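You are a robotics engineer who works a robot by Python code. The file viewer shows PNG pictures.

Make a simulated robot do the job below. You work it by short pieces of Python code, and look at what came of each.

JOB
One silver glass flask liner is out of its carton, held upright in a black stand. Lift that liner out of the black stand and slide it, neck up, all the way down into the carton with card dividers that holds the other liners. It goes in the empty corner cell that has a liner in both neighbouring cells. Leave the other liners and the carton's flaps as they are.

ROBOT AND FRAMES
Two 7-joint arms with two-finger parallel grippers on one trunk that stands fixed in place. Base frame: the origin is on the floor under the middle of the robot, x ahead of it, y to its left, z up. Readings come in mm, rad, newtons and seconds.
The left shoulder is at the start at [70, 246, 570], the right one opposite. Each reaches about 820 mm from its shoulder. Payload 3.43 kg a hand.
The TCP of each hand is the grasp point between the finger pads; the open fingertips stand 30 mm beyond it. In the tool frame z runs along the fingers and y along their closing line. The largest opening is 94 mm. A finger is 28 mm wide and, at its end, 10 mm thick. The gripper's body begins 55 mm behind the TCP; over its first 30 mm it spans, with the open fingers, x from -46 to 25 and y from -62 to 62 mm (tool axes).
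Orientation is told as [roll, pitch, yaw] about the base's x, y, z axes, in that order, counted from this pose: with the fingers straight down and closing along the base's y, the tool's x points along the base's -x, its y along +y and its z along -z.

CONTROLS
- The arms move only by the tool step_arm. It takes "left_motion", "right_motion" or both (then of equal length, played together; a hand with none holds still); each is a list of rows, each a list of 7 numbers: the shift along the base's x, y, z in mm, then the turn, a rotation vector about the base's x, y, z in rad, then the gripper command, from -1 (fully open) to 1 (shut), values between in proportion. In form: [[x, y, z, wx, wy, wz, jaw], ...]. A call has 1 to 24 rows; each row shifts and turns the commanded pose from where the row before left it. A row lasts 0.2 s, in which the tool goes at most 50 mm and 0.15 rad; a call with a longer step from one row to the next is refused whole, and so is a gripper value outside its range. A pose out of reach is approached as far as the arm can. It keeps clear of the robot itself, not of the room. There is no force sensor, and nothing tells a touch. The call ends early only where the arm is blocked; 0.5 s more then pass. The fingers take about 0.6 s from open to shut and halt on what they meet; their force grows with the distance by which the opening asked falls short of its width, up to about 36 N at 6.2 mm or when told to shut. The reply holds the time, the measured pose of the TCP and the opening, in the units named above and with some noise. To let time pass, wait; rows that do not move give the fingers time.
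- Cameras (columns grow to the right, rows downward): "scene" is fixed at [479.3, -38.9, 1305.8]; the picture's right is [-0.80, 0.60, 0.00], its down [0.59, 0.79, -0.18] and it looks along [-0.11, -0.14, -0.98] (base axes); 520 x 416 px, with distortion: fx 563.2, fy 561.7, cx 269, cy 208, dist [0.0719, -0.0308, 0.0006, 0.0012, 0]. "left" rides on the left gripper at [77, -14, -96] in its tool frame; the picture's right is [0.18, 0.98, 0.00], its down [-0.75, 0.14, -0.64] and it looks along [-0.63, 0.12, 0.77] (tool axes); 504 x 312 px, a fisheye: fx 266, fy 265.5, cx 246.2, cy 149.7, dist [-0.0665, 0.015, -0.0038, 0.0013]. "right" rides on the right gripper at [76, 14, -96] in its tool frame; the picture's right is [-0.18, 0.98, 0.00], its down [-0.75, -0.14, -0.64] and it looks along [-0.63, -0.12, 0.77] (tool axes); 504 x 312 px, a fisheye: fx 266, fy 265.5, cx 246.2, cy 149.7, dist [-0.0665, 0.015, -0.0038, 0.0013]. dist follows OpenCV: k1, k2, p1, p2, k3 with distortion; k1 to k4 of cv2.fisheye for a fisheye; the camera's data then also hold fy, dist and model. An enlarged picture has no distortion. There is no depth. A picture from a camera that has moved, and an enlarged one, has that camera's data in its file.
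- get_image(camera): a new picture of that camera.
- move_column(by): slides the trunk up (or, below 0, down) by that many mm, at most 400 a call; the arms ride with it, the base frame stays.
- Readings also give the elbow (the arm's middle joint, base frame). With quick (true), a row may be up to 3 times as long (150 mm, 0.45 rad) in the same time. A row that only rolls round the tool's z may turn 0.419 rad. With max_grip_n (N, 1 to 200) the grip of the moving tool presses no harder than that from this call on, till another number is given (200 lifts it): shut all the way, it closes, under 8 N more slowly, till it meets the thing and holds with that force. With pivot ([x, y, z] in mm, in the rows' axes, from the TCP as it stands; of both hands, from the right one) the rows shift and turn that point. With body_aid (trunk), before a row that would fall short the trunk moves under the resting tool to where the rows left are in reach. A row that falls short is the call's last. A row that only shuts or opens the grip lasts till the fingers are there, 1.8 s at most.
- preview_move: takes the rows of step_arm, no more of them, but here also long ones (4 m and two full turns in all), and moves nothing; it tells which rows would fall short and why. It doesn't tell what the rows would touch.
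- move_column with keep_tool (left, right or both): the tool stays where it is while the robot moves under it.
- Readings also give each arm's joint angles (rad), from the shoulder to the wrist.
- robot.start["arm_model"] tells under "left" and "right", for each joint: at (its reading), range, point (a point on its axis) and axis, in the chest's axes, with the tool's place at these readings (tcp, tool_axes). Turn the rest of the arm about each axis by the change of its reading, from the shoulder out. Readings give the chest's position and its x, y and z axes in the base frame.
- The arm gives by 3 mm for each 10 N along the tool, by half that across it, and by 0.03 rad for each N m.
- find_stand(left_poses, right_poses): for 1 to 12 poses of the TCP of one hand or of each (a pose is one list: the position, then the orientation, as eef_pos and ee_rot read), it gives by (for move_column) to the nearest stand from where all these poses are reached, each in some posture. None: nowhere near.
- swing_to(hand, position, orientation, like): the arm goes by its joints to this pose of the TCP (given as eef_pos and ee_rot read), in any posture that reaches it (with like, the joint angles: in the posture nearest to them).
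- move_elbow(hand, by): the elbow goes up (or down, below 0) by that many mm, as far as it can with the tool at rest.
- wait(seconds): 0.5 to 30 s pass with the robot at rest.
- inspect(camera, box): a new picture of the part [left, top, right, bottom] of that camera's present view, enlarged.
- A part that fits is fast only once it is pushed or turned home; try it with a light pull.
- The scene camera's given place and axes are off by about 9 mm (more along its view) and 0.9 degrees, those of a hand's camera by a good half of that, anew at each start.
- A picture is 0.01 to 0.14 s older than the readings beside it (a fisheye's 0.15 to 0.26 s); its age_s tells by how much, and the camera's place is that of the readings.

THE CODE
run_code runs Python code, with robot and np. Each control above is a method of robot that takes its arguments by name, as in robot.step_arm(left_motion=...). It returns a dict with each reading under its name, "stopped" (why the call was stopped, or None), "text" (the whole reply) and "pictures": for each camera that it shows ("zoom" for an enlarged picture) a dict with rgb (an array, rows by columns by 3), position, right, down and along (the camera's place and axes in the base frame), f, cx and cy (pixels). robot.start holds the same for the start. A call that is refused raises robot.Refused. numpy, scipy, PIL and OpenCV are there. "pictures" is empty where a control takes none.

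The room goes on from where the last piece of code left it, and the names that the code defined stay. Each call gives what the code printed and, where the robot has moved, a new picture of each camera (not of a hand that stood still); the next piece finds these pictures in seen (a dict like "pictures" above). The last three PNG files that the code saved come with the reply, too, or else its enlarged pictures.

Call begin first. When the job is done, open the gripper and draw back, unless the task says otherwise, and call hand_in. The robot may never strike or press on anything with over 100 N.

Request:
begin()

```text
The code runs in /workdir/runs/start0.
t: 0.0
left_eef_pos: [488.4, 8.3, 363.7]
left_ee_rot: [0.001, 0.001, 0.0]
left_opening: 93.6
left_joint angles: [1.962, 0.234, 1.072, 1.583, 1.573, 1.41, -2.37]
left_elbow: [342.1, 286.5, 667.8]
right_eef_pos: [344.3, -359.6, 391.9]
right_ee_rot: [0.0, 0.0, 0.0]
right_opening: 94.0
right_joint angles: [2.932, 0.051, -0.391, 2.353, 0.232, -0.668, -0.271]
right_elbow: [157.0, -273.0, 845.4]
trunk travel left (down, up): [-150.0, 690.0]
chest position: [0.3, 0.4, 569.0]
chest axes: [[1.0, 0.0, -0.0001], [0.0, 1.0, 0.0001], [0.0001, -0.0001, 1.0]]
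at 0 s; pictures: scene, right, left
```

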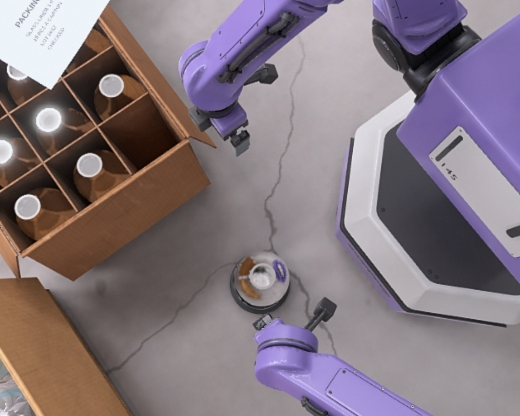

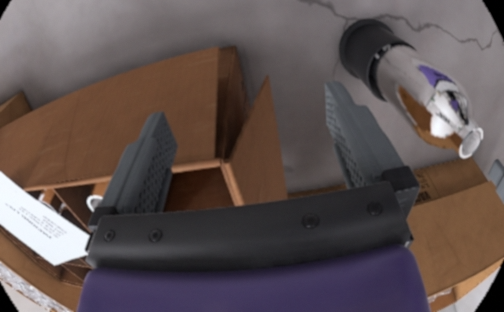

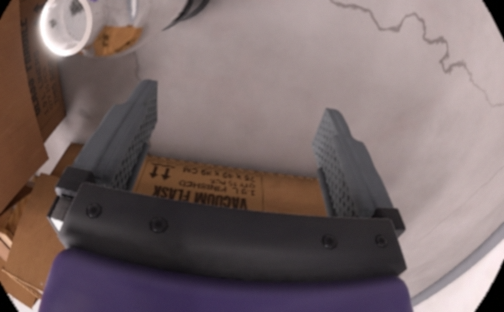

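```python
print(robot.start.keys())
for k,v in robot.start.items():
    if k not in('pictures',): print(k,v)
for c,p in robot.start['pictures'].items():
    print(c,{k:(v if k!='rgb' else v.shape) for k,v in p.items()})
z1=robot.inspect(camera='scene',box=[0,0,260,300])
z2=robot.inspect(camera='scene',box=[210,230,310,330])
for z in (z1,z2):
    print({k:(v if k!='rgb' else v.shape) for k,v in z['pictures']['zoom'].items()})
```

```text
dict_keys(['stopped', 'text', 't', 'left_eef_pos', 'left_ee_rot', 'left_opening', 'left_joint angles', 'left_elbow', 'right_eef_pos', 'right_ee_rot', 'right_opening', 'right_joint angles', 'right_elbow', 'trunk travel left (down, up)', 'chest position', 'chest axes', 'pictures', 'arm_model'])
stopped None
text t: 0.0
left_eef_pos: [488.4, 8.3, 363.7]
left_ee_rot: [0.001, 0.001, 0.0]
left_opening: 93.6
left_joint angles: [1.962, 0.234, 1.072, 1.583, 1.573, 1.41, -2.37]
left_elbow: [342.1, 286.5, 667.8]
right_eef_pos: [344.3, -359.6, 391.9]
right_ee_rot: [0.0, 0.0, 0.0]
right_opening: 94.0
right_joint angles: [2.932, 0.051, -0.391, 2.353, 0.232, -0.668, -0.271]
right_elbow: [157.0, -273.0, 845.4]
trunk travel left (down, up): [-150.0, 690.0]
chest position: [0.3, 0.4, 569.0]
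chest axes: [[1.0, 0.0, -0.0001], [0.0, 1.0, 0.0001], [0.0001, -0.0001, 1.0]]
t 0.0
left_eef_pos [488.4, 8.3, 363.7]
left_ee_rot [0.001, 0.001, 0.0]
left_opening 93.6
left_joint angles [1.962, 0.234, 1.072, 1.583, 1.573, 1.41, -2.37]
left_elbow [342.1, 286.5, 667.8]
right_eef_pos [344.3, -359.6, 391.9]
right_ee_rot [0.0, 0.0, 0.0]
right_opening 94.0
right_joint angles [2.932, 0.051, -0.391, 2.353, 0.232, -0.668, -0.271]
right_elbow [157.0, -273.0, 845.4]
trunk travel left (down, up) [-150.0, 690.0]
chest position [0.3, 0.4, 569.0]
chest axes [[1.0, 0.0, -0.0001], [0.0, 1.0, 0.0001], [0.0001, -0.0001, 1.0]]
arm_model {'left': {'at': [1.96245, 0.23457, 1.07093, 1.58354, 1.57324, 1.41023, -2.37033], 'range': [[-1.15192, 2.96706], [-0.40143, 2.56563], [-2.56563, 2.56563], [0.03491, 2.51327], [-2.86234, 2.86234], [-2.86234, 2.86234], [-3.00197, 3.00197]], 'point': [[69.9, 177.1, 0.1], [69.9, 246.3, 0.1], [148.0, 266.5, 32.3], [341.2, 288.3, 96.7], [406.6, 203.2, 68.0], [488.4, 8.4, -16.1], [488.5, 8.4, -71.1]], 'axis': [[0.0, -1.0, 0.0001], [-0.3818, 0.0001, 0.9242], [-0.8989, -0.2325, -0.3713], [0.2321, 0.4661, -0.8537], [-0.36, 0.8565, 0.3698], [0.6029, 0.6212, 0.5006], [-0.0008, 0.0, 1.0]], 'slides': [False, False, False, False, False, False, False], 'tcp': [488.6, 8.4, -206.1], 'tool_axes': [[-1.0, -0.0005, -0.0008], [-0.0005, 1.0, 0.0], [0.0008, 0.0, -1.0]]}, 'right': {'at': [2.93198, 0.05096, -0.39043, 2.35288, 0.23265, -0.66898, -0.27053], 'range': [[-1.15192, 2.96706], [-0.40143, 2.56563], [-2.56563, 2.56563], [0.03491, 2.51327], [-2.86234, 2.86234], [-2.86234, 2.86234], [-3.00197, 3.00197]], 'point': [[69.9, -177.0, 0.1], [69.9, -246.2, 0.1], [88.0, -250.6, 85.0], [156.8, -272.2, 276.7], [232.7, -306.3, 203.1], [344.7, -359.5, 12.5], [344.7, -359.5, -42.5]], 'axis':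 [[0.0, -1.0, 0.0001], [0.9781, 0.0, -0.2079], [0.2076, -0.0508, 0.9769], [0.3821, 0.9235, -0.0332], [0.4926, -0.234, -0.8382], [-0.2317, -0.8345, -0.4999], [0.0002, -0.0004, -1.0]], 'slides': [False, False, False, False, False, False, False], 'tcp': [344.7, -359.5, -177.5], 'tool_axes': [[-1.0, 0.0005, -0.0002], [0.0005, 1.0, -0.0004], [0.0002, -0.0004, -1.0]]}}
scene {'position': array([ 479.3,  -38.9, 1305.8]), 'right': array([-0.7979,  0.6028,  0.    ]), 'down': array([ 0.5933,  0.7854, -0.1767]), 'along': array([-0.1065, -0.141 , -0.9843]), 'f': 563.2, 'cx': 269.0, 'cy': 208.0, 'fy': 561.7, 'dist': array([ 0.0719, -0.0308,  0.0006,  0.0012,  0.    ]), 'model': 'radial', 'age_s': 0.079, 'rgb': (416, 520, 3)}
right {'position': array([ 267.6, -344.3,  490.6]), 'right': array([ 0.1841,  0.9829, -0.0022]), 'down': array([ 0.7536, -0.1397,  0.6422]), 'along': array([ 0.631 , -0.1198, -0.7664]), 'f': 266.0, 'cx': 246.2, 'cy': 149.7, 'fy': 265.5, 'dist': array([-0.0665,  0.015 , -0.0038,  0.0013]), 'model': 'fisheye', 'age_s': 0.193, 'rgb': (312, 504, 3)}
left {'position': array([411.1,  -5.8, 460.2]), 'right': array([-0.1845,  0.9828,  0.0014]), 'down': array([0.754 , 0.1407, 0.6416]), 'along': array([ 0.6304,  0.1194, -0.767 ]), 'f': 266.0, 'cx': 246.2, 'cy': 149.7, 'fy': 265.5, 'dist': array([-0.0665,  0.015 , -0.0038,  0.0013]), 'model': 'fisheye', 'age_s': 0.233, 'rgb': (312, 504, 3)}
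{'position': array([ 479.3,  -38.9, 1305.8]), 'right': array([-0.7979,  0.6028,  0.    ]), 'down': array([ 0.5933,  0.7854, -0.1767]), 'along': array([-0.1065, -0.141 , -0.9843]), 'f': 786.3, 'cx': 370.8, 'cy': 288.6, 'age_s': 0.079, 'rgb': (417, 520, 3)}
{'position': array([ 479.3,  -38.9, 1305.8]), 'right': array([-0.7979,  0.6028,  0.    ]), 'down': array([ 0.5933,  0.7854, -0.1767]), 'along': array([-0.1065, -0.141 , -0.9843]), 'f': 2355.2, 'cx': 297.5, 'cy': -92.3, 'age_s': 0.079, 'rgb': (417, 520, 3)}
at 0 s; pictures: 002_zoom.png, 003_zoom.png
```

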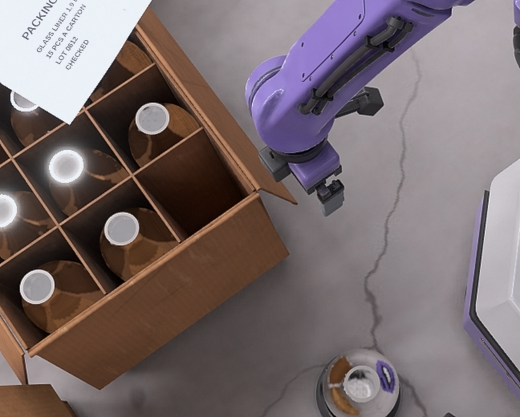

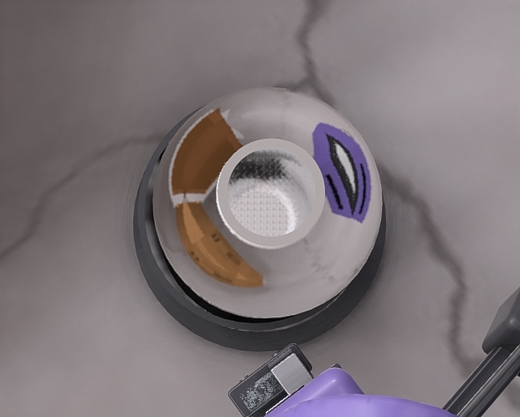

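```python
import cv2
from PIL import Image
from scipy.spatial.transform import Rotation as Rot
np.set_printoptions(precision=3,suppress=True,linewidth=150)
def KD(p):
    return np.array([[p['f'],0,p['cx']],[0,p.get('fy',p['f']),p['cy']],[0,0,1.]])
def RC(p): return np.array([p['right'],p['down'],p['along']]).T
def ray(p,u,v):
    K=KD(p); pt=np.array([[[u,v]]],float)
    m=p.get('model')
    if m=='fisheye':
        xd=(u-K[0,2])/K[0,0]; yd=(v-K[1,2])/K[1,1]; td=np.hypot(xd,yd); k=p['dist']; t=td
        for _ in range(30):
            t=td/(1+k[0]*t**2+k[1]*t**4+k[2]*t**6+k[3]*t**8)
        d=np.array([np.sin(t)*xd/max(td,1e-9),np.sin(t)*yd/max(td,1e-9),np.cos(t)])
    else:
        n=cv2.undistortPoints(pt,K,np.array(p['dist']) if m else None)[0,0]
        d=np.array([n[0],n[1],1.])
    d=RC(p)@d
    return np.array(p['position'],float),d/np.linalg.norm(d)
def proj(p,P):
    P=np.atleast_2d(np.array(P,float)); c=(P-p['position'])@RC(p); K=KD(p); m=p.get('model')
    if m=='fisheye':
        r=np.hypot(c[:,0],c[:,1]); t=np.arctan2(r,c[:,2]); k=p['dist']
        td=t*(1+k[0]*t**2+k[1]*t**4+k[2]*t**6+k[3]*t**8)
        return np.c_[K[0,0]*td*c[:,0]/r+K[0,2],K[1,1]*td*c[:,1]/r+K[1,2]]
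    return cv2.projectPoints(c,np.zeros(3),np.zeros(3),K,np.array(p['dist']) if m else None)[0][:,0]
def atz(p,u,v,z):
    o,d=ray(p,u,v); return o+d*(z-o[2])/d[2]
def tri(*obs):
    A=np.zeros((3,3));b=np.zeros(3);rs=[ray(*o) for o in obs]
    for o,d in rs:
        M=np.eye(3)-np.outer(d,d);A+=M;b+=M@o
    X=np.linalg.solve(A,b)
    return X,[round(float(np.linalg.norm(np.cross(X-o,d))),1) for o,d in rs]
S0=robot.start['pictures']
Z1=z1['pictures']['zoom'];Z2=z2['pictures']['zoom']
print('neck',tri((Z2,271,193),(S0['right'],471,142),(S0['left'],66,24)))
print('stand base', atz(Z2,260,227,0))
print('corner top',tri((Z1,257,192),(S0['right'],226,162)))
print('corner bottom',tri((Z1,288,255),(S0['right'],236,46)), atz(Z1,288,255,0))
print('flap tip',tri((Z1,297,204),(S0['right'],268,75)))
for c in ('right','left'):
    Image.fromarray(S0[c]['rgb']).resize((1512,936),Image.BICUBIC).save(c+'0.png')
```

```text
neck (array([ 449.65 , -101.656,  319.328]), [12.0, 5.3, 10.4])
stand base [461.997 -96.039   0.   ]
corner top (array([ 414.333, -380.896,  321.25 ]), [9.4, 9.4])
corner bottom (array([ 419.26 , -381.807,  -39.197]), [15.9, 15.9]) [ 415.355 -357.13     0.   ]
flap tip (array([ 374.523, -344.699,  253.923]), [1.7, 1.7])
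at 0 s; pictures: right0.png, left0.png
```

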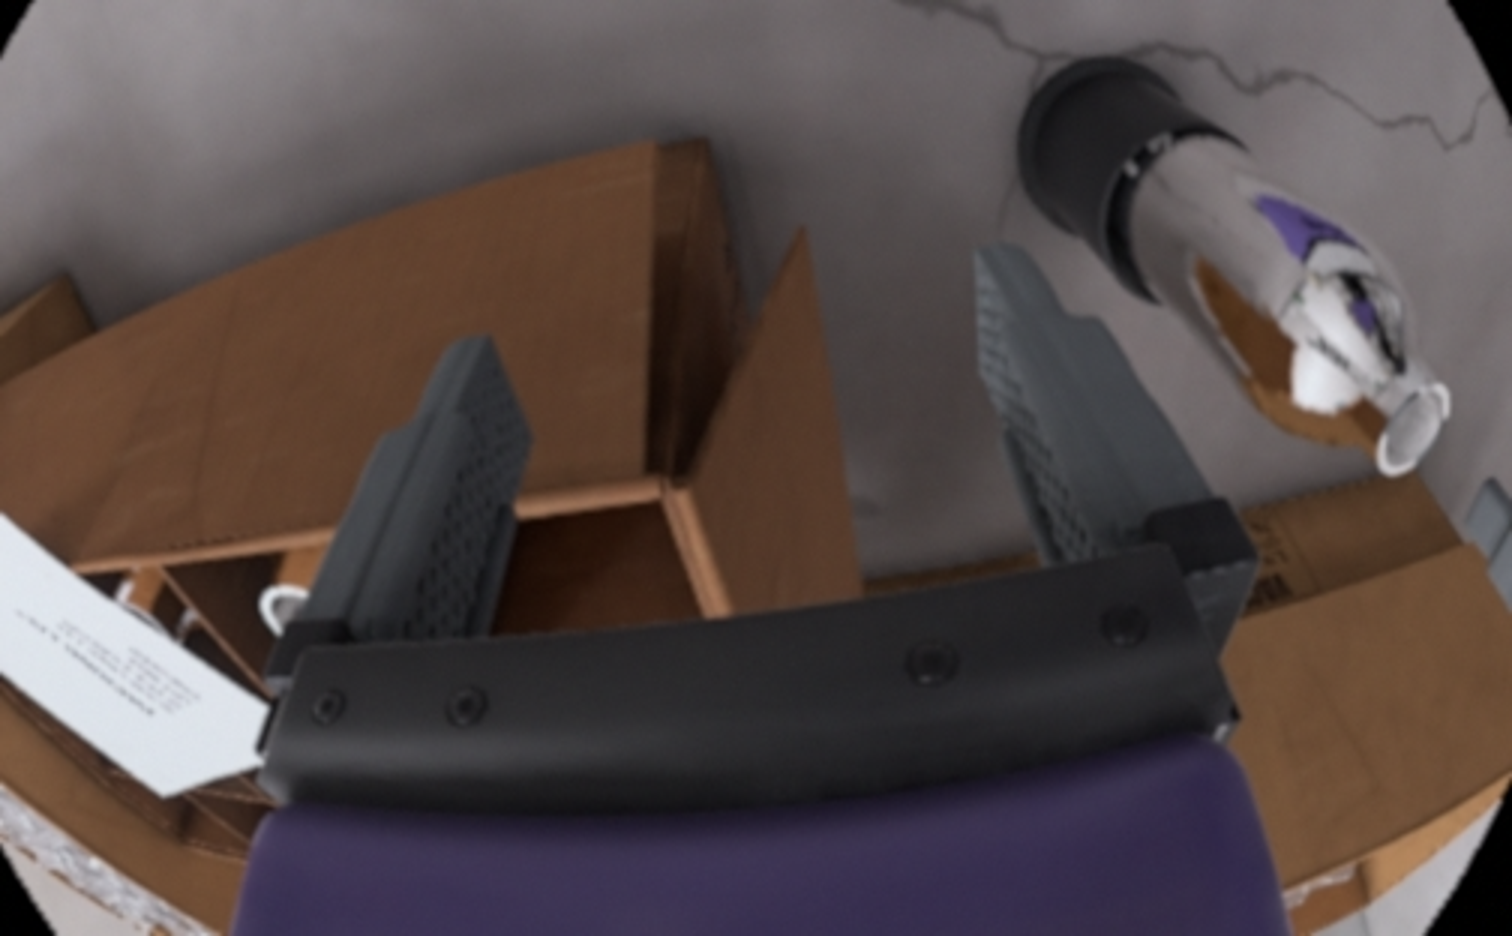

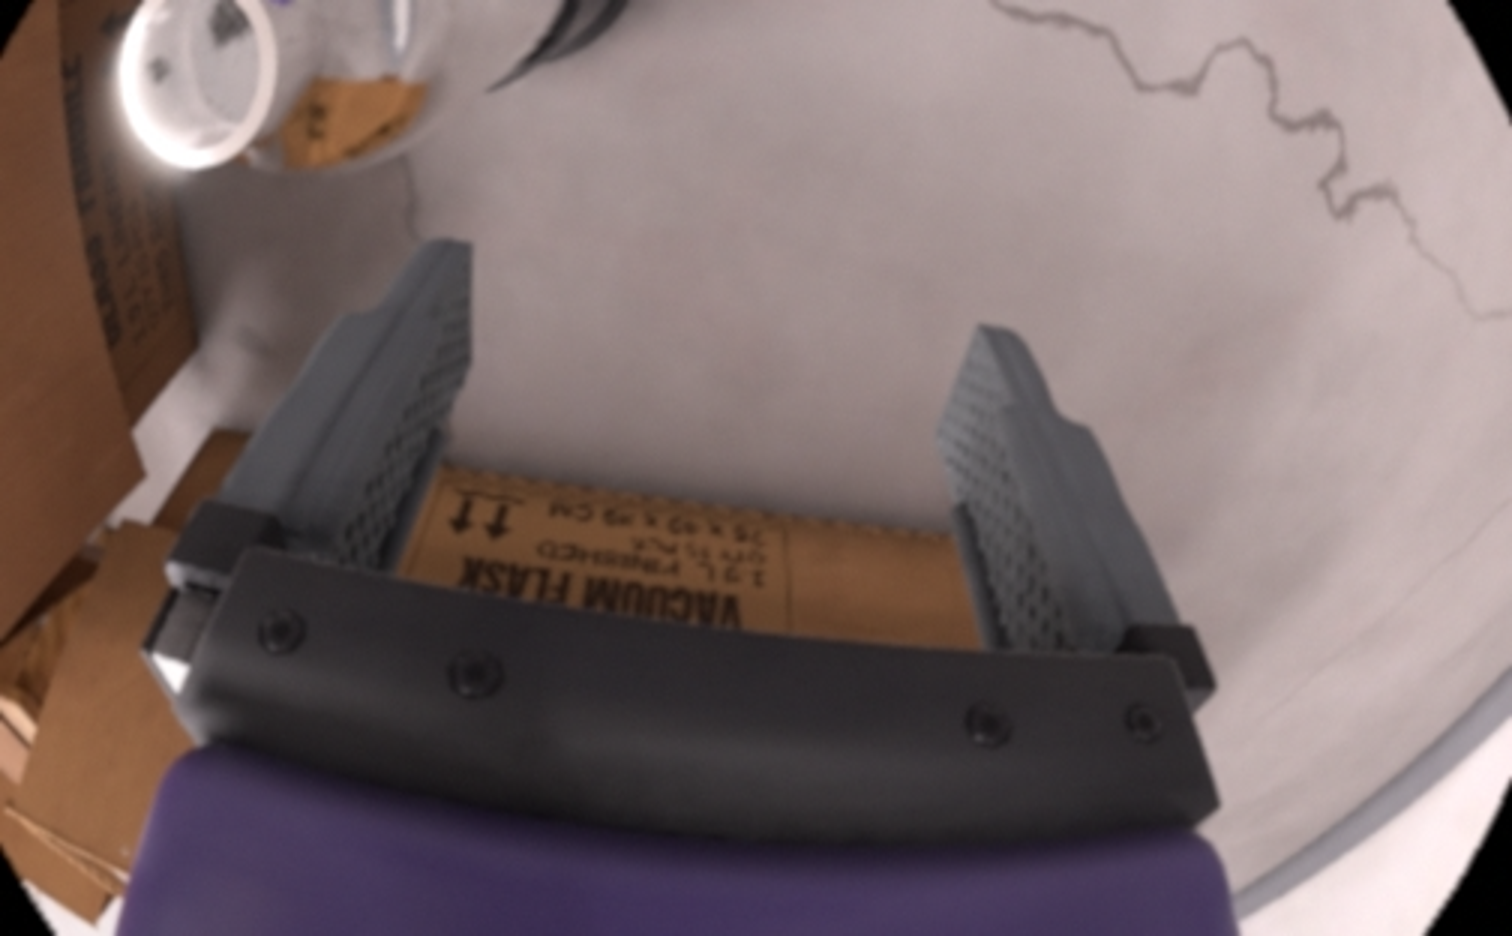

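```python
R0=np.diag([-1.,1,-1])
last=dict(robot.start)
def Rof(rpy): return Rot.from_euler('xyz',rpy)
cmd={h:[np.array(last[h+'_eef_pos'],float),Rof(last[h+'_ee_rot'])] for h in('left','right')}
jaw={'left':-1.,'right':-1.}
def rows_to(h,pos,rpy=None,step=35,rs=0.12,n=None,frm=None):
    p,R=frm or cmd[h]
    d=np.array(pos,float)-p
    w=(Rof(rpy)*R.inv()).as_rotvec() if rpy is not None else np.zeros(3)
    n=n or int(max(1,np.ceil(np.linalg.norm(d)/step),np.ceil(np.linalg.norm(w)/rs)))
    return [list(map(float,[*(d/n),*(w/n),jaw[h]]))]*n
def show(r,hs=('left','right')):
    print('t',r['t'],'stopped',r['stopped'])
    for h in hs: print(' ',h,r[h+'_eef_pos'],r[h+'_ee_rot'],'open',r[h+'_opening'],'elbow',r[h+'_elbow'],'q',r[h+'_joint angles'])
def go(h,pos,rpy=None,step=35,rs=0.12,quiet=False,**kw):
    global last
    rows=rows_to(h,pos,rpy,step,rs)
    for i in range(0,len(rows),24):
        r=robot.step_arm(**{h+'_motion':rows[i:i+24]},**kw); last=r
        if r['stopped']:
            print('STOPPED',r['text']); cmd[h]=[np.array(r[h+'_eef_pos'],float),Rof(r[h+'_ee_rot'])]; raise RuntimeError('stopped')
    cmd[h]=[np.array(pos,float),Rof(rpy) if rpy is not None else cmd[h][1]]
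    if not quiet: show(r,(h,))
    return r
views={}
def snap(name,cam):
    r=robot.get_image(camera=cam); p=dict(r['pictures'][cam])
    if cam!='scene':
        src=r if cam+'_eef_pos' in r else last
        p['tcp']=np.array(src[cam+'_eef_pos']);p['rpy']=np.array(src[cam+'_ee_rot'])
    p['cam']=cam;views[name]=p; return p
def big(name,s=3,box=None,fn=None,gamma=1.0):
    a=views[name]['rgb'] if isinstance(name,str) else name['rgb']
    if gamma!=1: a=(255*(a/255.)**gamma).astype(np.uint8)
    im=Image.fromarray(a)
    if box: im=im.crop(box)
    im.resize((int(im.width*s),int(im.height*s)),Image.BICUBIC).save(fn or (name+'.png'))
r=go('left',[488,8,480],[0,0,0])
print(r['text'])
r=go('left',[420,250,480],[0,0,0])
r=go('right',[344,-360,520],[0,0,0])
r=go('right',[420,-440,520],[0,0,0])
r=robot.get_image(camera='right');print(r.keys(),r['text'])
```

```text
t 1.5 stopped None
  left [487.1, 7.9, 480.7] [0.001, 0.001, 0.0] open 93.6 elbow [316.4, 291.3, 715.5] q [2.155, 0.255, 1.157, 1.539, 1.656, 1.649, -2.531]
t: 1.5
left_eef_pos: [487.1, 7.9, 480.7]
left_ee_rot: [0.001, 0.001, 0.0]
left_opening: 93.6
left_joint angles: [2.155, 0.255, 1.157, 1.539, 1.656, 1.649, -2.531]
left_elbow: [316.4, 291.3, 715.5]
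right_eef_pos: [344.4, -359.6, 391.7]
right_ee_rot: [0.0, 0.0, 0.0]
right_opening: 94.0
right_joint angles: [2.932, 0.051, -0.391, 2.353, 0.232, -0.668, -0.271]
right_elbow: [157.7, -273.3, 846.6]
left joints allow a turn about the tool's z of: [0.349, -5.585]
trunk travel left (down, up): [-150.0, 690.0]
chest position: [0.3, 0.4, 569.0]
chest axes: [[1.0, 0.0, -0.0001], [0.0, 1.0, 0.0001], [0.0001, -0.0001, 1.0]]
t 3.8 stopped None
  left [420.9, 247.7, 479.6] [-0.001, -0.001, -0.002] open 93.6 elbow [180.6, 486.6, 687.8] q [2.492, 1.056, 0.853, 2.098, 1.433, 1.782, -2.831]
t 4.8 stopped None
  right [345.3, -361.0, 460.9] [0.0, 0.0, 0.0] open 94.0 elbow [146.3, -165.2, 837.8] q [2.96, -0.337, -0.534, 2.313, 0.777, -1.052, -0.546]
t 6.3 stopped None
  right [420.7, -440.1, 466.4] [0.001, 0.002, 0.0] open 94.0 elbow [215.6, -235.8, 823.7] q [2.698, -0.11, -0.661, 1.913, 0.737, -1.141, -0.522]
dict_keys(['stopped', 'text', 'taken', 'pictures']) taken
at 6 s; pictures: scene, right, left
```

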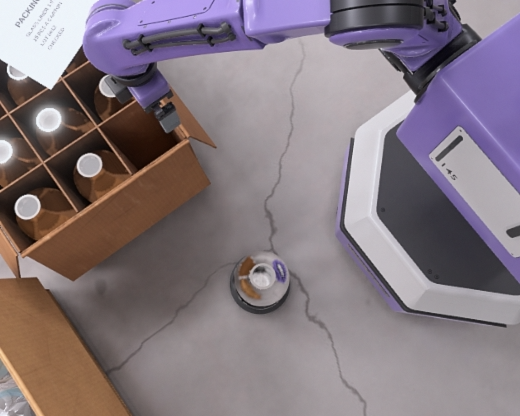

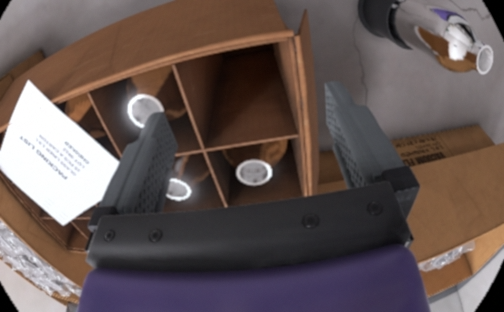

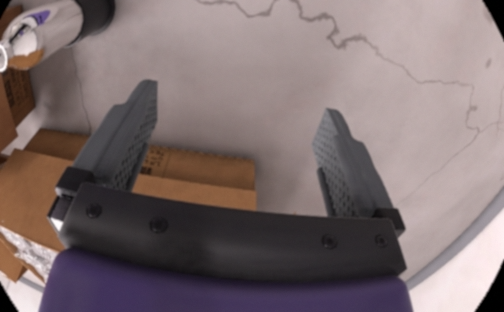

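```python
print(last['text'])
snap('r1','right'); snap('s1','scene'); snap('l1','left'); big('r1')
for yaw in (0,0.785,-0.785,1.57):
    P=[[450,-102,300,0,0,yaw],[450,-102,680,0,0,yaw],[480,-440,680,0,0,yaw],[480,-440,300,0,0,yaw]]
    r=robot.find_stand(right_poses=P); print(yaw,r['text'])
```

```text
t: 6.3
left_eef_pos: [421.1, 247.9, 479.7]
left_ee_rot: [0.001, 0.001, 0.0]
left_opening: 93.6
left_joint angles: [2.492, 1.054, 0.852, 2.098, 1.431, 1.784, -2.831]
left_elbow: [185.9, 486.5, 687.5]
right_eef_pos: [420.7, -440.1, 466.4]
right_ee_rot: [0.001, 0.002, 0.0]
right_opening: 94.0
right_joint angles: [2.698, -0.11, -0.661, 1.913, 0.737, -1.141, -0.522]
right_elbow: [215.6, -235.8, 823.7]
right joints allow a turn about the tool's z of: [1.745, -2.967]
trunk travel left (down, up): [-150.0, 690.0]
chest position: [0.3, 0.5, 569.0]
chest axes: [[1.0, 0.0, -0.0002], [0.0, 1.0, 0.0], [0.0002, 0.0, 1.0]]
0 by: 100.0
0.785 by: 100.0
-0.785 by: 100.0
1.57 by: 100.0
at 6 s; pictures: scene, r1.png
```

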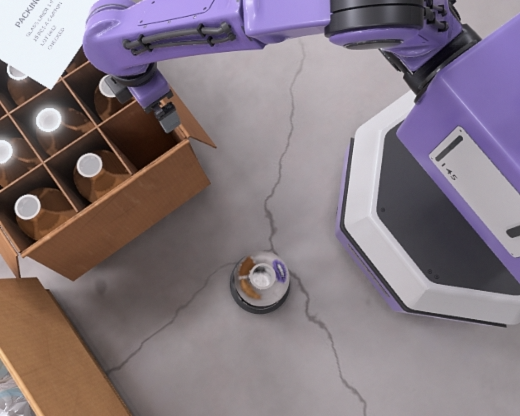

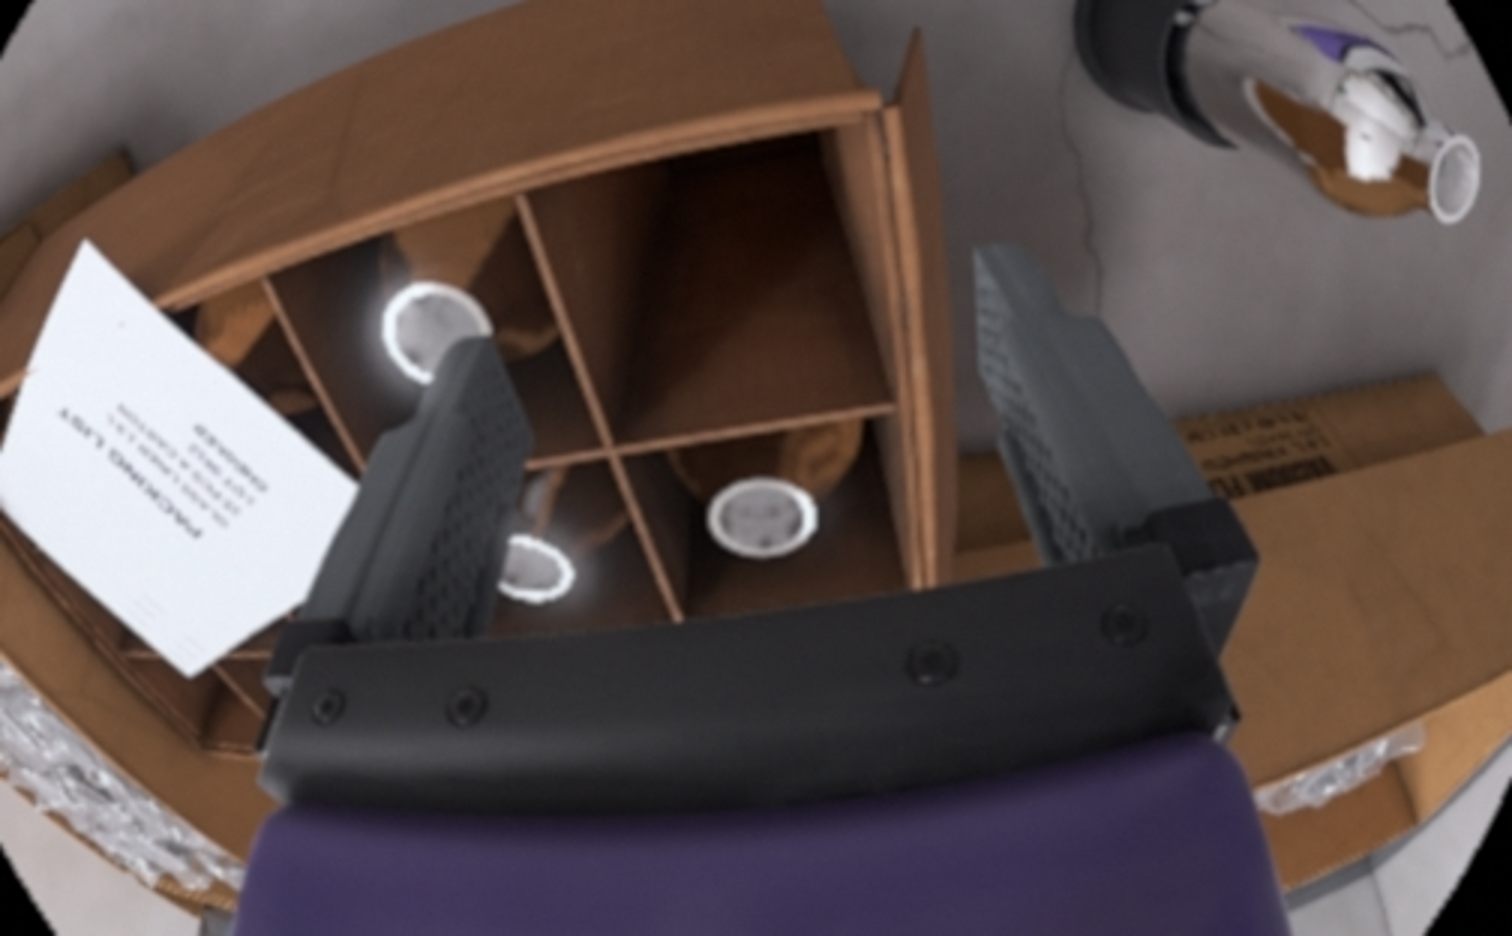

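```python
def sync(h):
    cmd[h]=[np.array(last[h+'_eef_pos'],float),Rof(last[h+'_ee_rot'])]
def go(h,pos,rpy=None,step=35,rs=0.12,quiet=False,**kw):
    global last
    if np.linalg.norm(cmd[h][0]-last[h+'_eef_pos'])>1.0 or (cmd[h][1]*Rof(last[h+'_ee_rot']).inv()).magnitude()>0.01: sync(h)
    rows=rows_to(h,pos,rpy,step,rs)
    pv=robot.preview_move(**{h+'_motion':rows[:24]})
    for i in range(0,len(rows),24):
        r=robot.step_arm(**{h+'_motion':rows[i:i+24]},**kw); last=r
        if r['stopped']:
            print('STOPPED',r['text']); sync(h); raise RuntimeError('stopped')
    cmd[h]=[np.array(pos,float),Rof(rpy) if rpy is not None else cmd[h][1]]
    if not quiet: show(r,(h,))
    if np.linalg.norm(cmd[h][0]-last[h+'_eef_pos'])>8:
        print('SHORT',pv['text']); sync(h); raise RuntimeError('short')
    return r
def look(name,cam='right'):
    global last
    last=robot.wait(seconds=0.5); return snap(name,cam)
last=robot.move_column(by=150); show(last); sync('left');sync('right')
look('r2')
go('right',[430,-440,520],[0,0,0]); look('r3')
print(robot.preview_move(right_motion=rows_to('right',[480,-400,500],[0,0,-1.2]))['text'])
print(robot.preview_move(right_motion=rows_to('right',[480,-480,500],[0,0,1.2]))['text'])
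big('r2');big('r3')
```

```text
t 8.9 stopped None
  left [421.6, 250.2, 628.9] [0.001, 0.001, 0.0] open 93.6 elbow [182.8, 486.8, 838.3] q [2.506, 1.047, 0.841, 2.096, 1.443, 1.778, -2.831]
  right [420.7, -439.5, 614.9] [0.0, 0.0, 0.0] open 94.0 elbow [217.4, -232.7, 970.0] q [2.697, -0.112, -0.661, 1.913, 0.74, -1.143, -0.522]
t 10.6 stopped None
  right [432.0, -438.1, 520.1] [0.0, 0.002, 0.0] open 94.0 elbow [264.4, -258.2, 938.8] q [2.498, -0.016, -0.586, 1.909, 0.756, -0.876, -0.651]
every row is in reach
every row is in reach
at 11 s; pictures: scene, right, left, r2.png, r3.png
```

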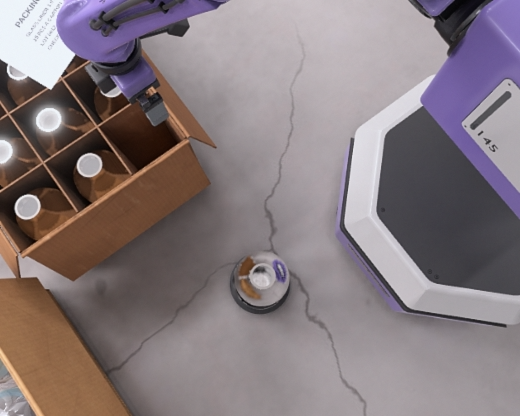

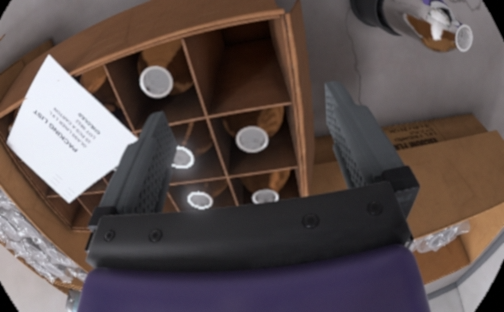

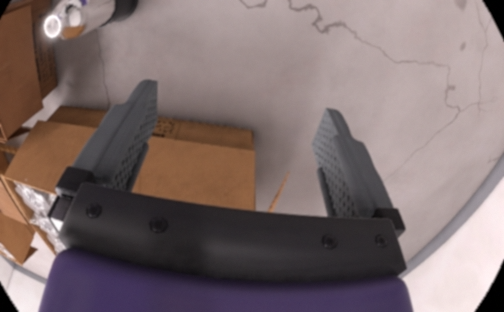

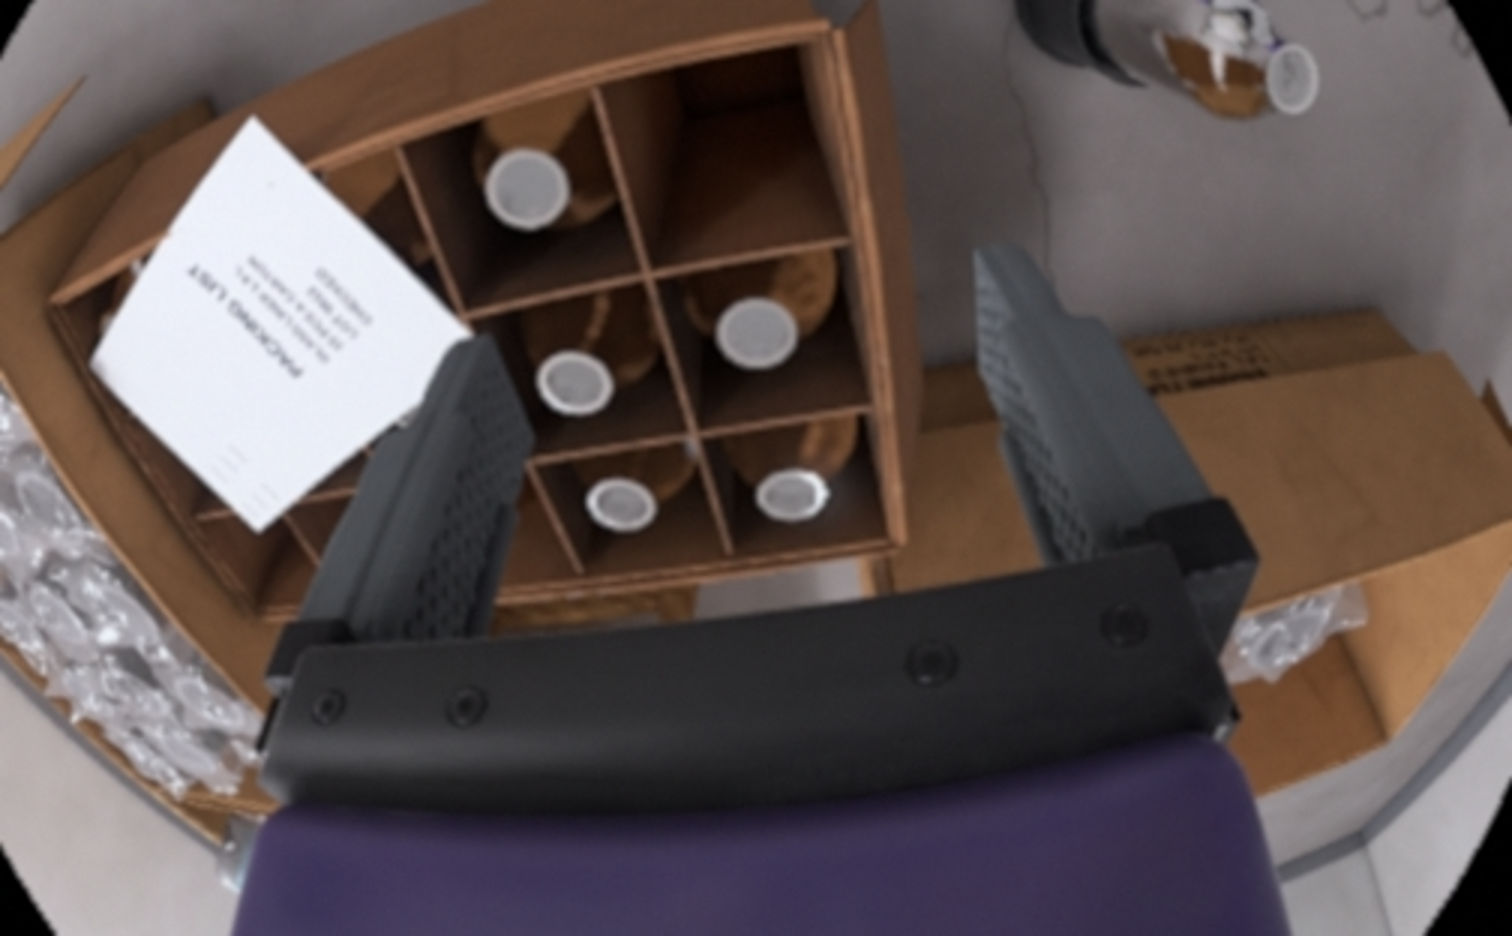

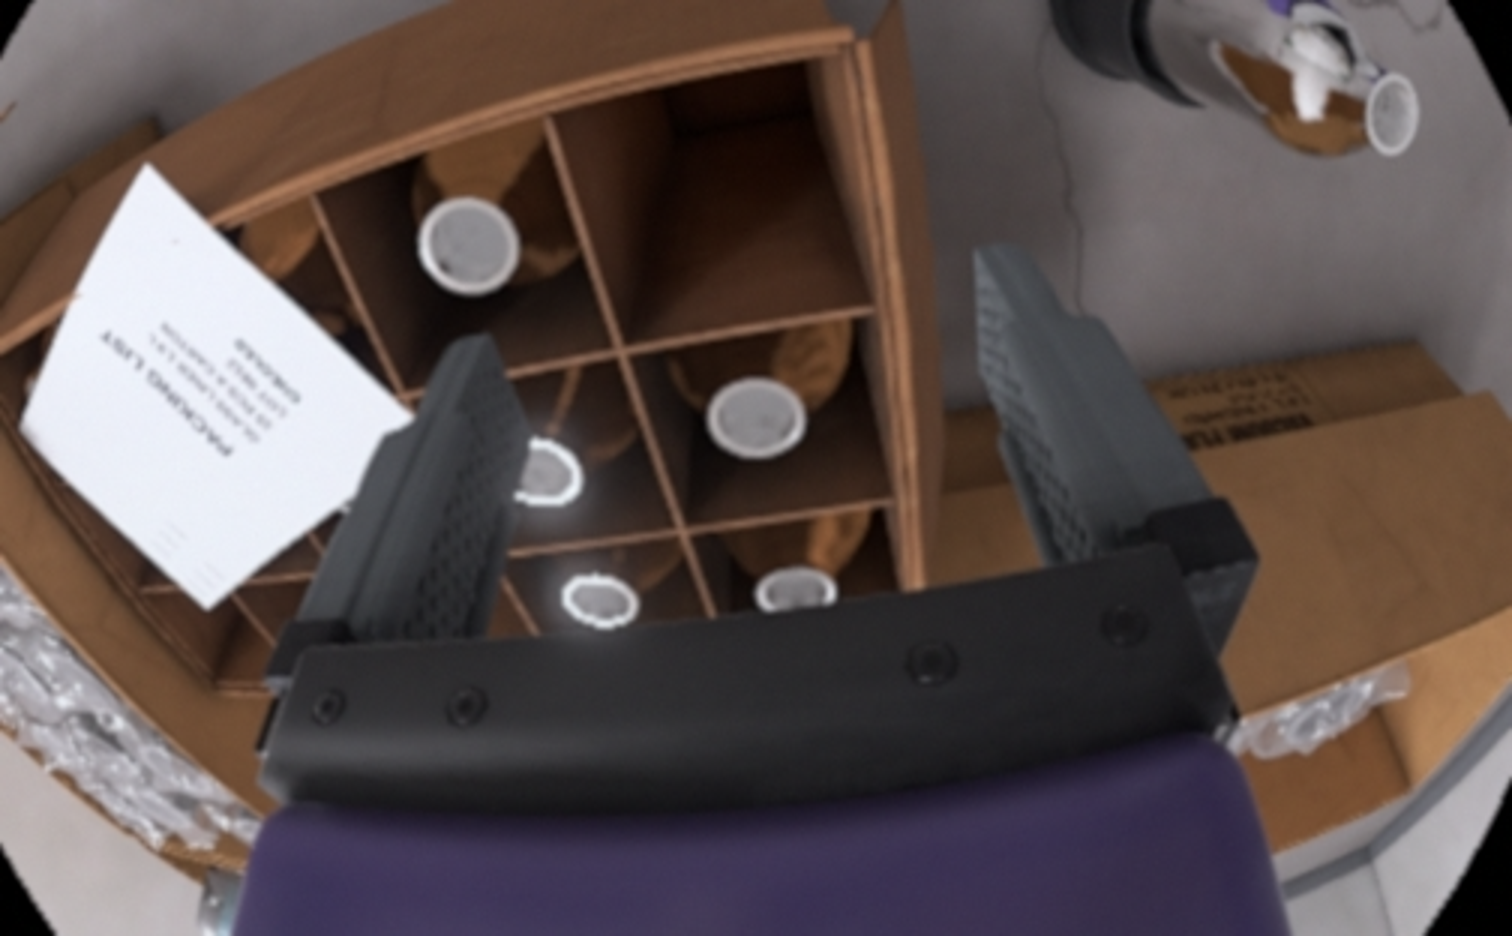

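```python
go('right',[480,-400,490],[0,0,-1.3]); look('r4')
go('right',[480,-440,490],[0,0,0]); 
go('right',[480,-480,490],[0,0,1.3]); look('r5')
go('right',[440,-400,470],[0,0.45,0.2]); look('r6')
big('r4');big('r5');big('r6')
```

```text
t 13.8 stopped None
  right [477.3, -403.1, 489.5] [-0.001, 0.001, -1.303] open 94.0 elbow [302.2, -204.1, 889.8] q [2.281, -0.204, -0.618, 1.789, 1.084, -0.983, 0.635]
t 17.2 stopped None
  right [480.8, -438.7, 490.1] [0.001, -0.002, 0.003] open 94.0 elbow [299.4, -265.8, 899.8] q [2.337, 0.021, -0.541, 1.712, 0.782, -0.899, -0.583]
t 19.9 stopped None
  right [479.4, -480.6, 490.4] [-0.002, 0.0, 1.3] open 94.0 elbow [269.7, -343.1, 906.7] q [2.412, 0.293, -0.436, 1.628, 0.358, -0.867, -1.682]
t 23.0 stopped None
  right [437.9, -400.9, 470.3] [-0.002, 0.45, 0.201] open 94.0 elbow [323.4, -218.3, 859.5] q [2.159, -0.147, -0.531, 1.607, 0.695, -1.295, -0.374]
at 24 s; pictures: scene, right, r4.png, r5.png, r6.png
```

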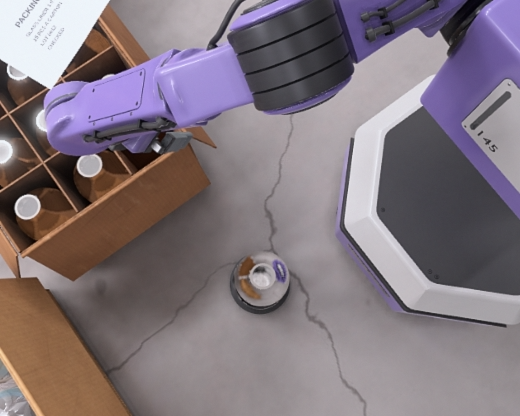

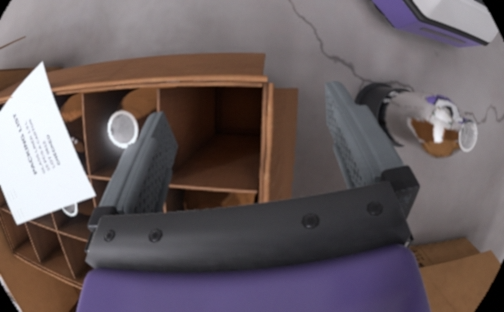

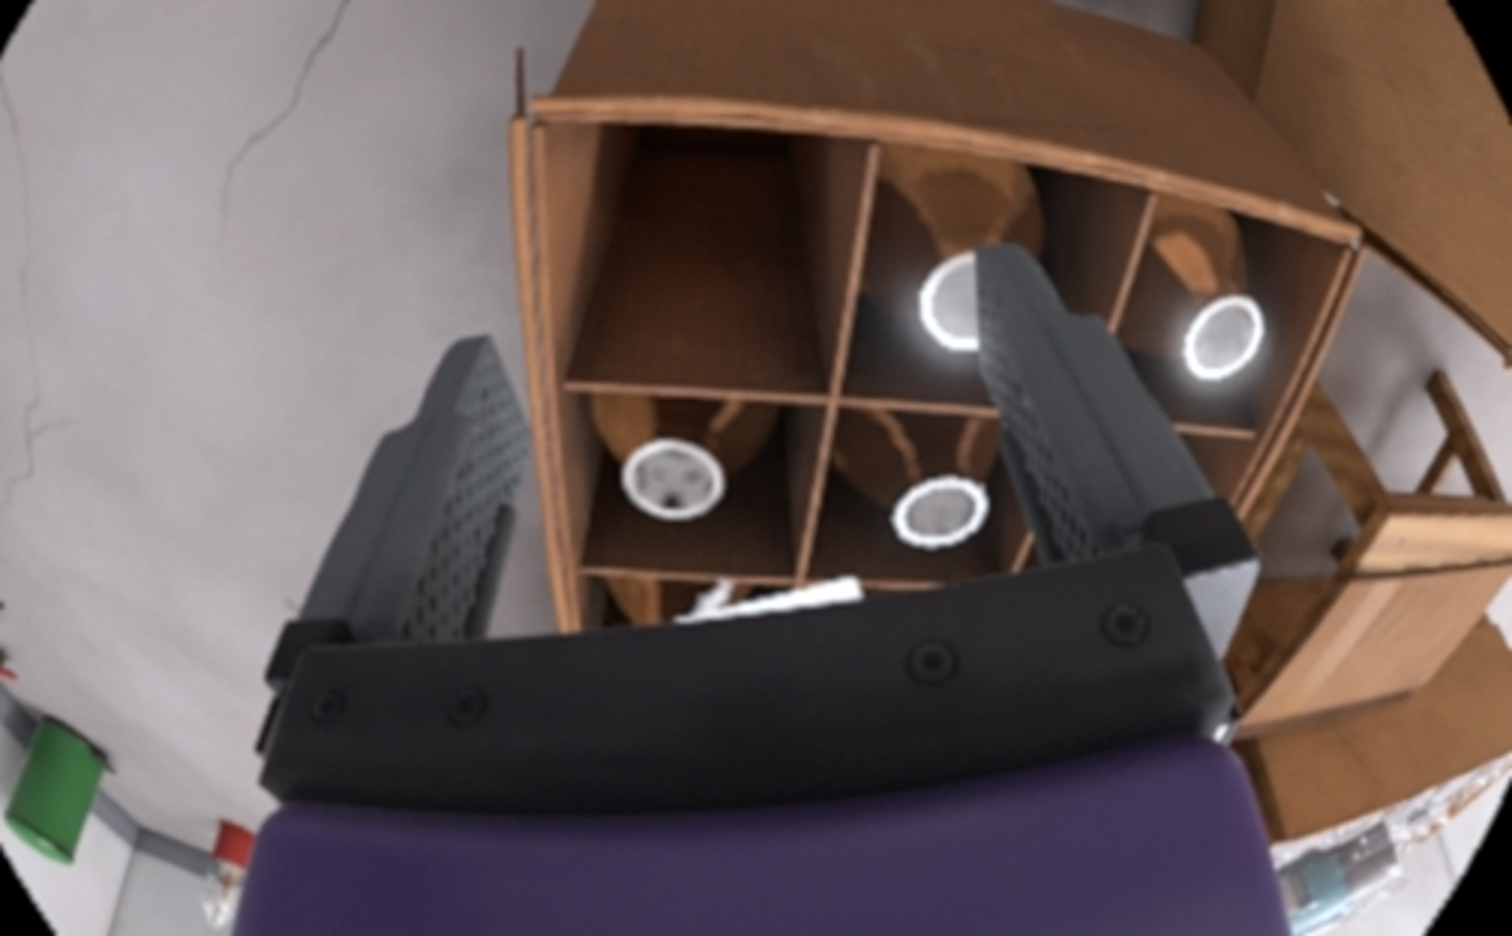

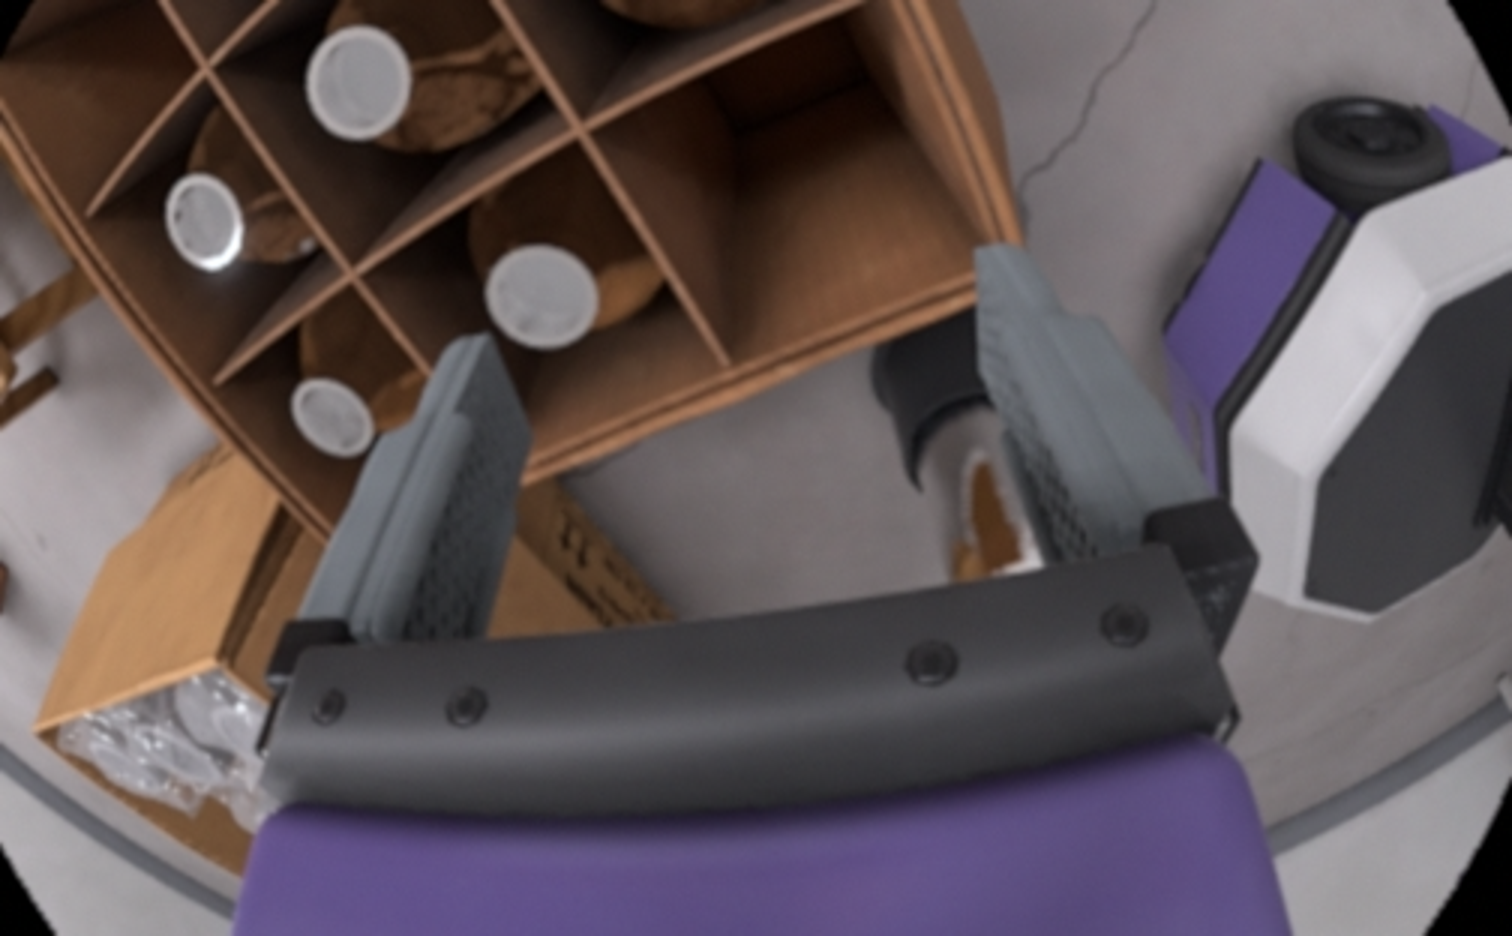

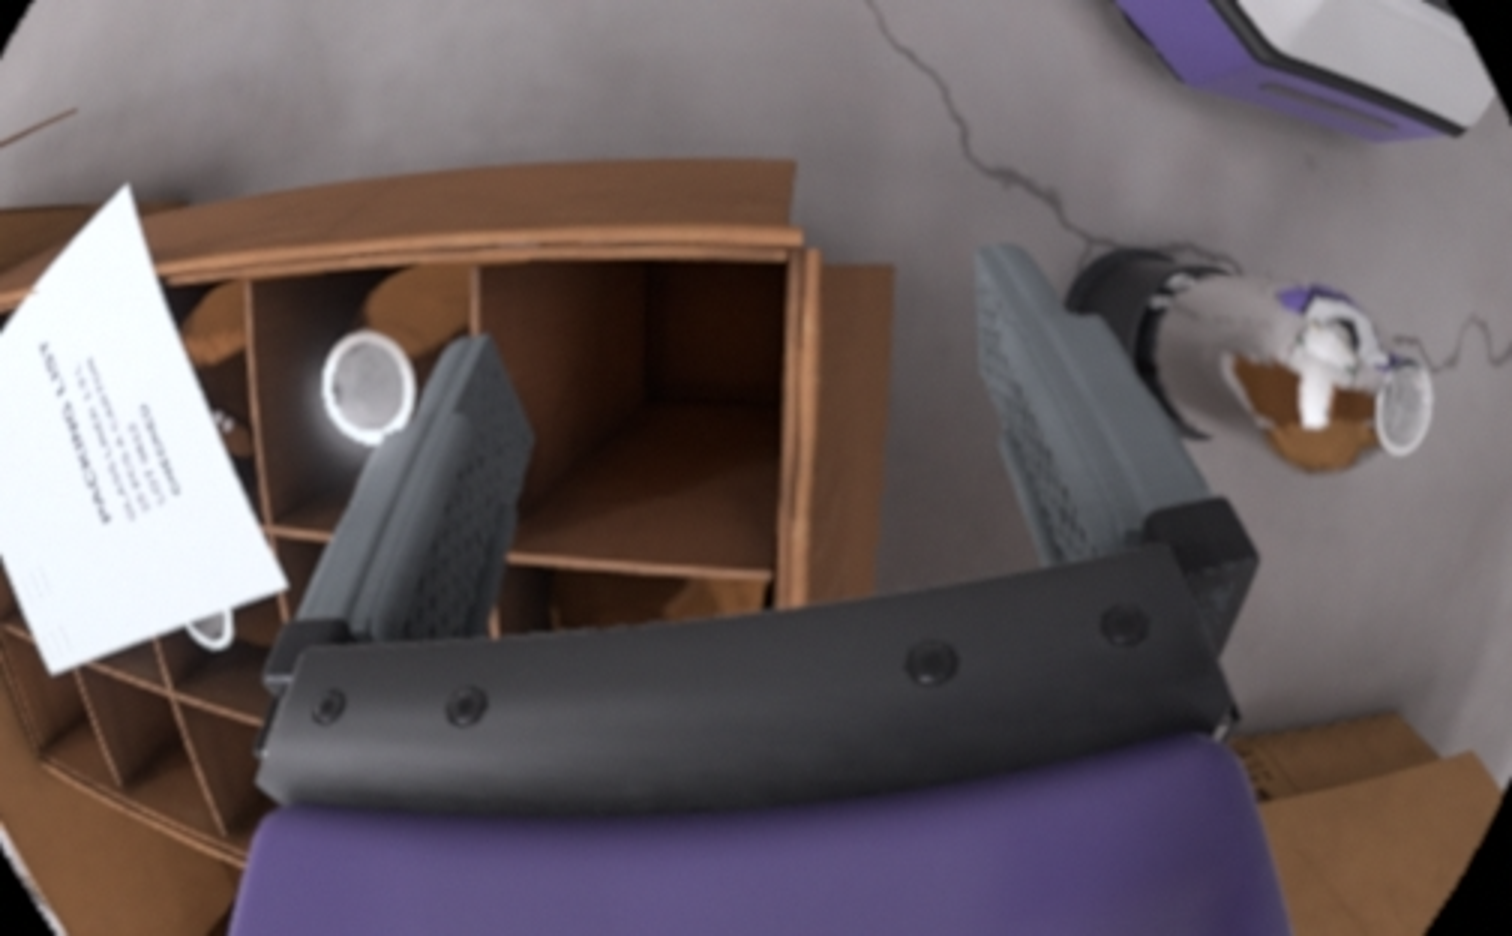

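```python
go('right',[400,-250,450],[0,0.15,0.9]); look('r7')
go('right',[390,-110,430],[0,0.0,0.0]); look('r8')
go('right',[450,-150,420],[0,0.0,1.3]); look('r9')
big('r7');big('r8');big('r9')
```

```text
t 25.5 stopped None
  right [399.9, -248.3, 450.3] [-0.003, 0.15, 0.897] open 94.0 elbow [261.2, -184.8, 929.4] q [2.515, -0.22, -0.031, 2.124, 0.332, -0.574, -0.824]
t 29.3 stopped None
  right [393.5, -112.9, 430.2] [0.005, 0.005, 0.003] open 94.0 elbow [276.6, -201.3, 922.2] q [2.445, -0.122, 0.354, 2.1, -0.257, -0.429, 0.799]
t 32.6 stopped None
  right [447.9, -148.7, 420.8] [0.0, 0.0, 1.301] open 94.0 elbow [310.3, -304.1, 874.1] q [2.241, 0.243, 0.435, 1.932, -0.764, -0.709, -0.164]
at 33 s; pictures: scene, right, r7.png, r8.png, r9.png
```

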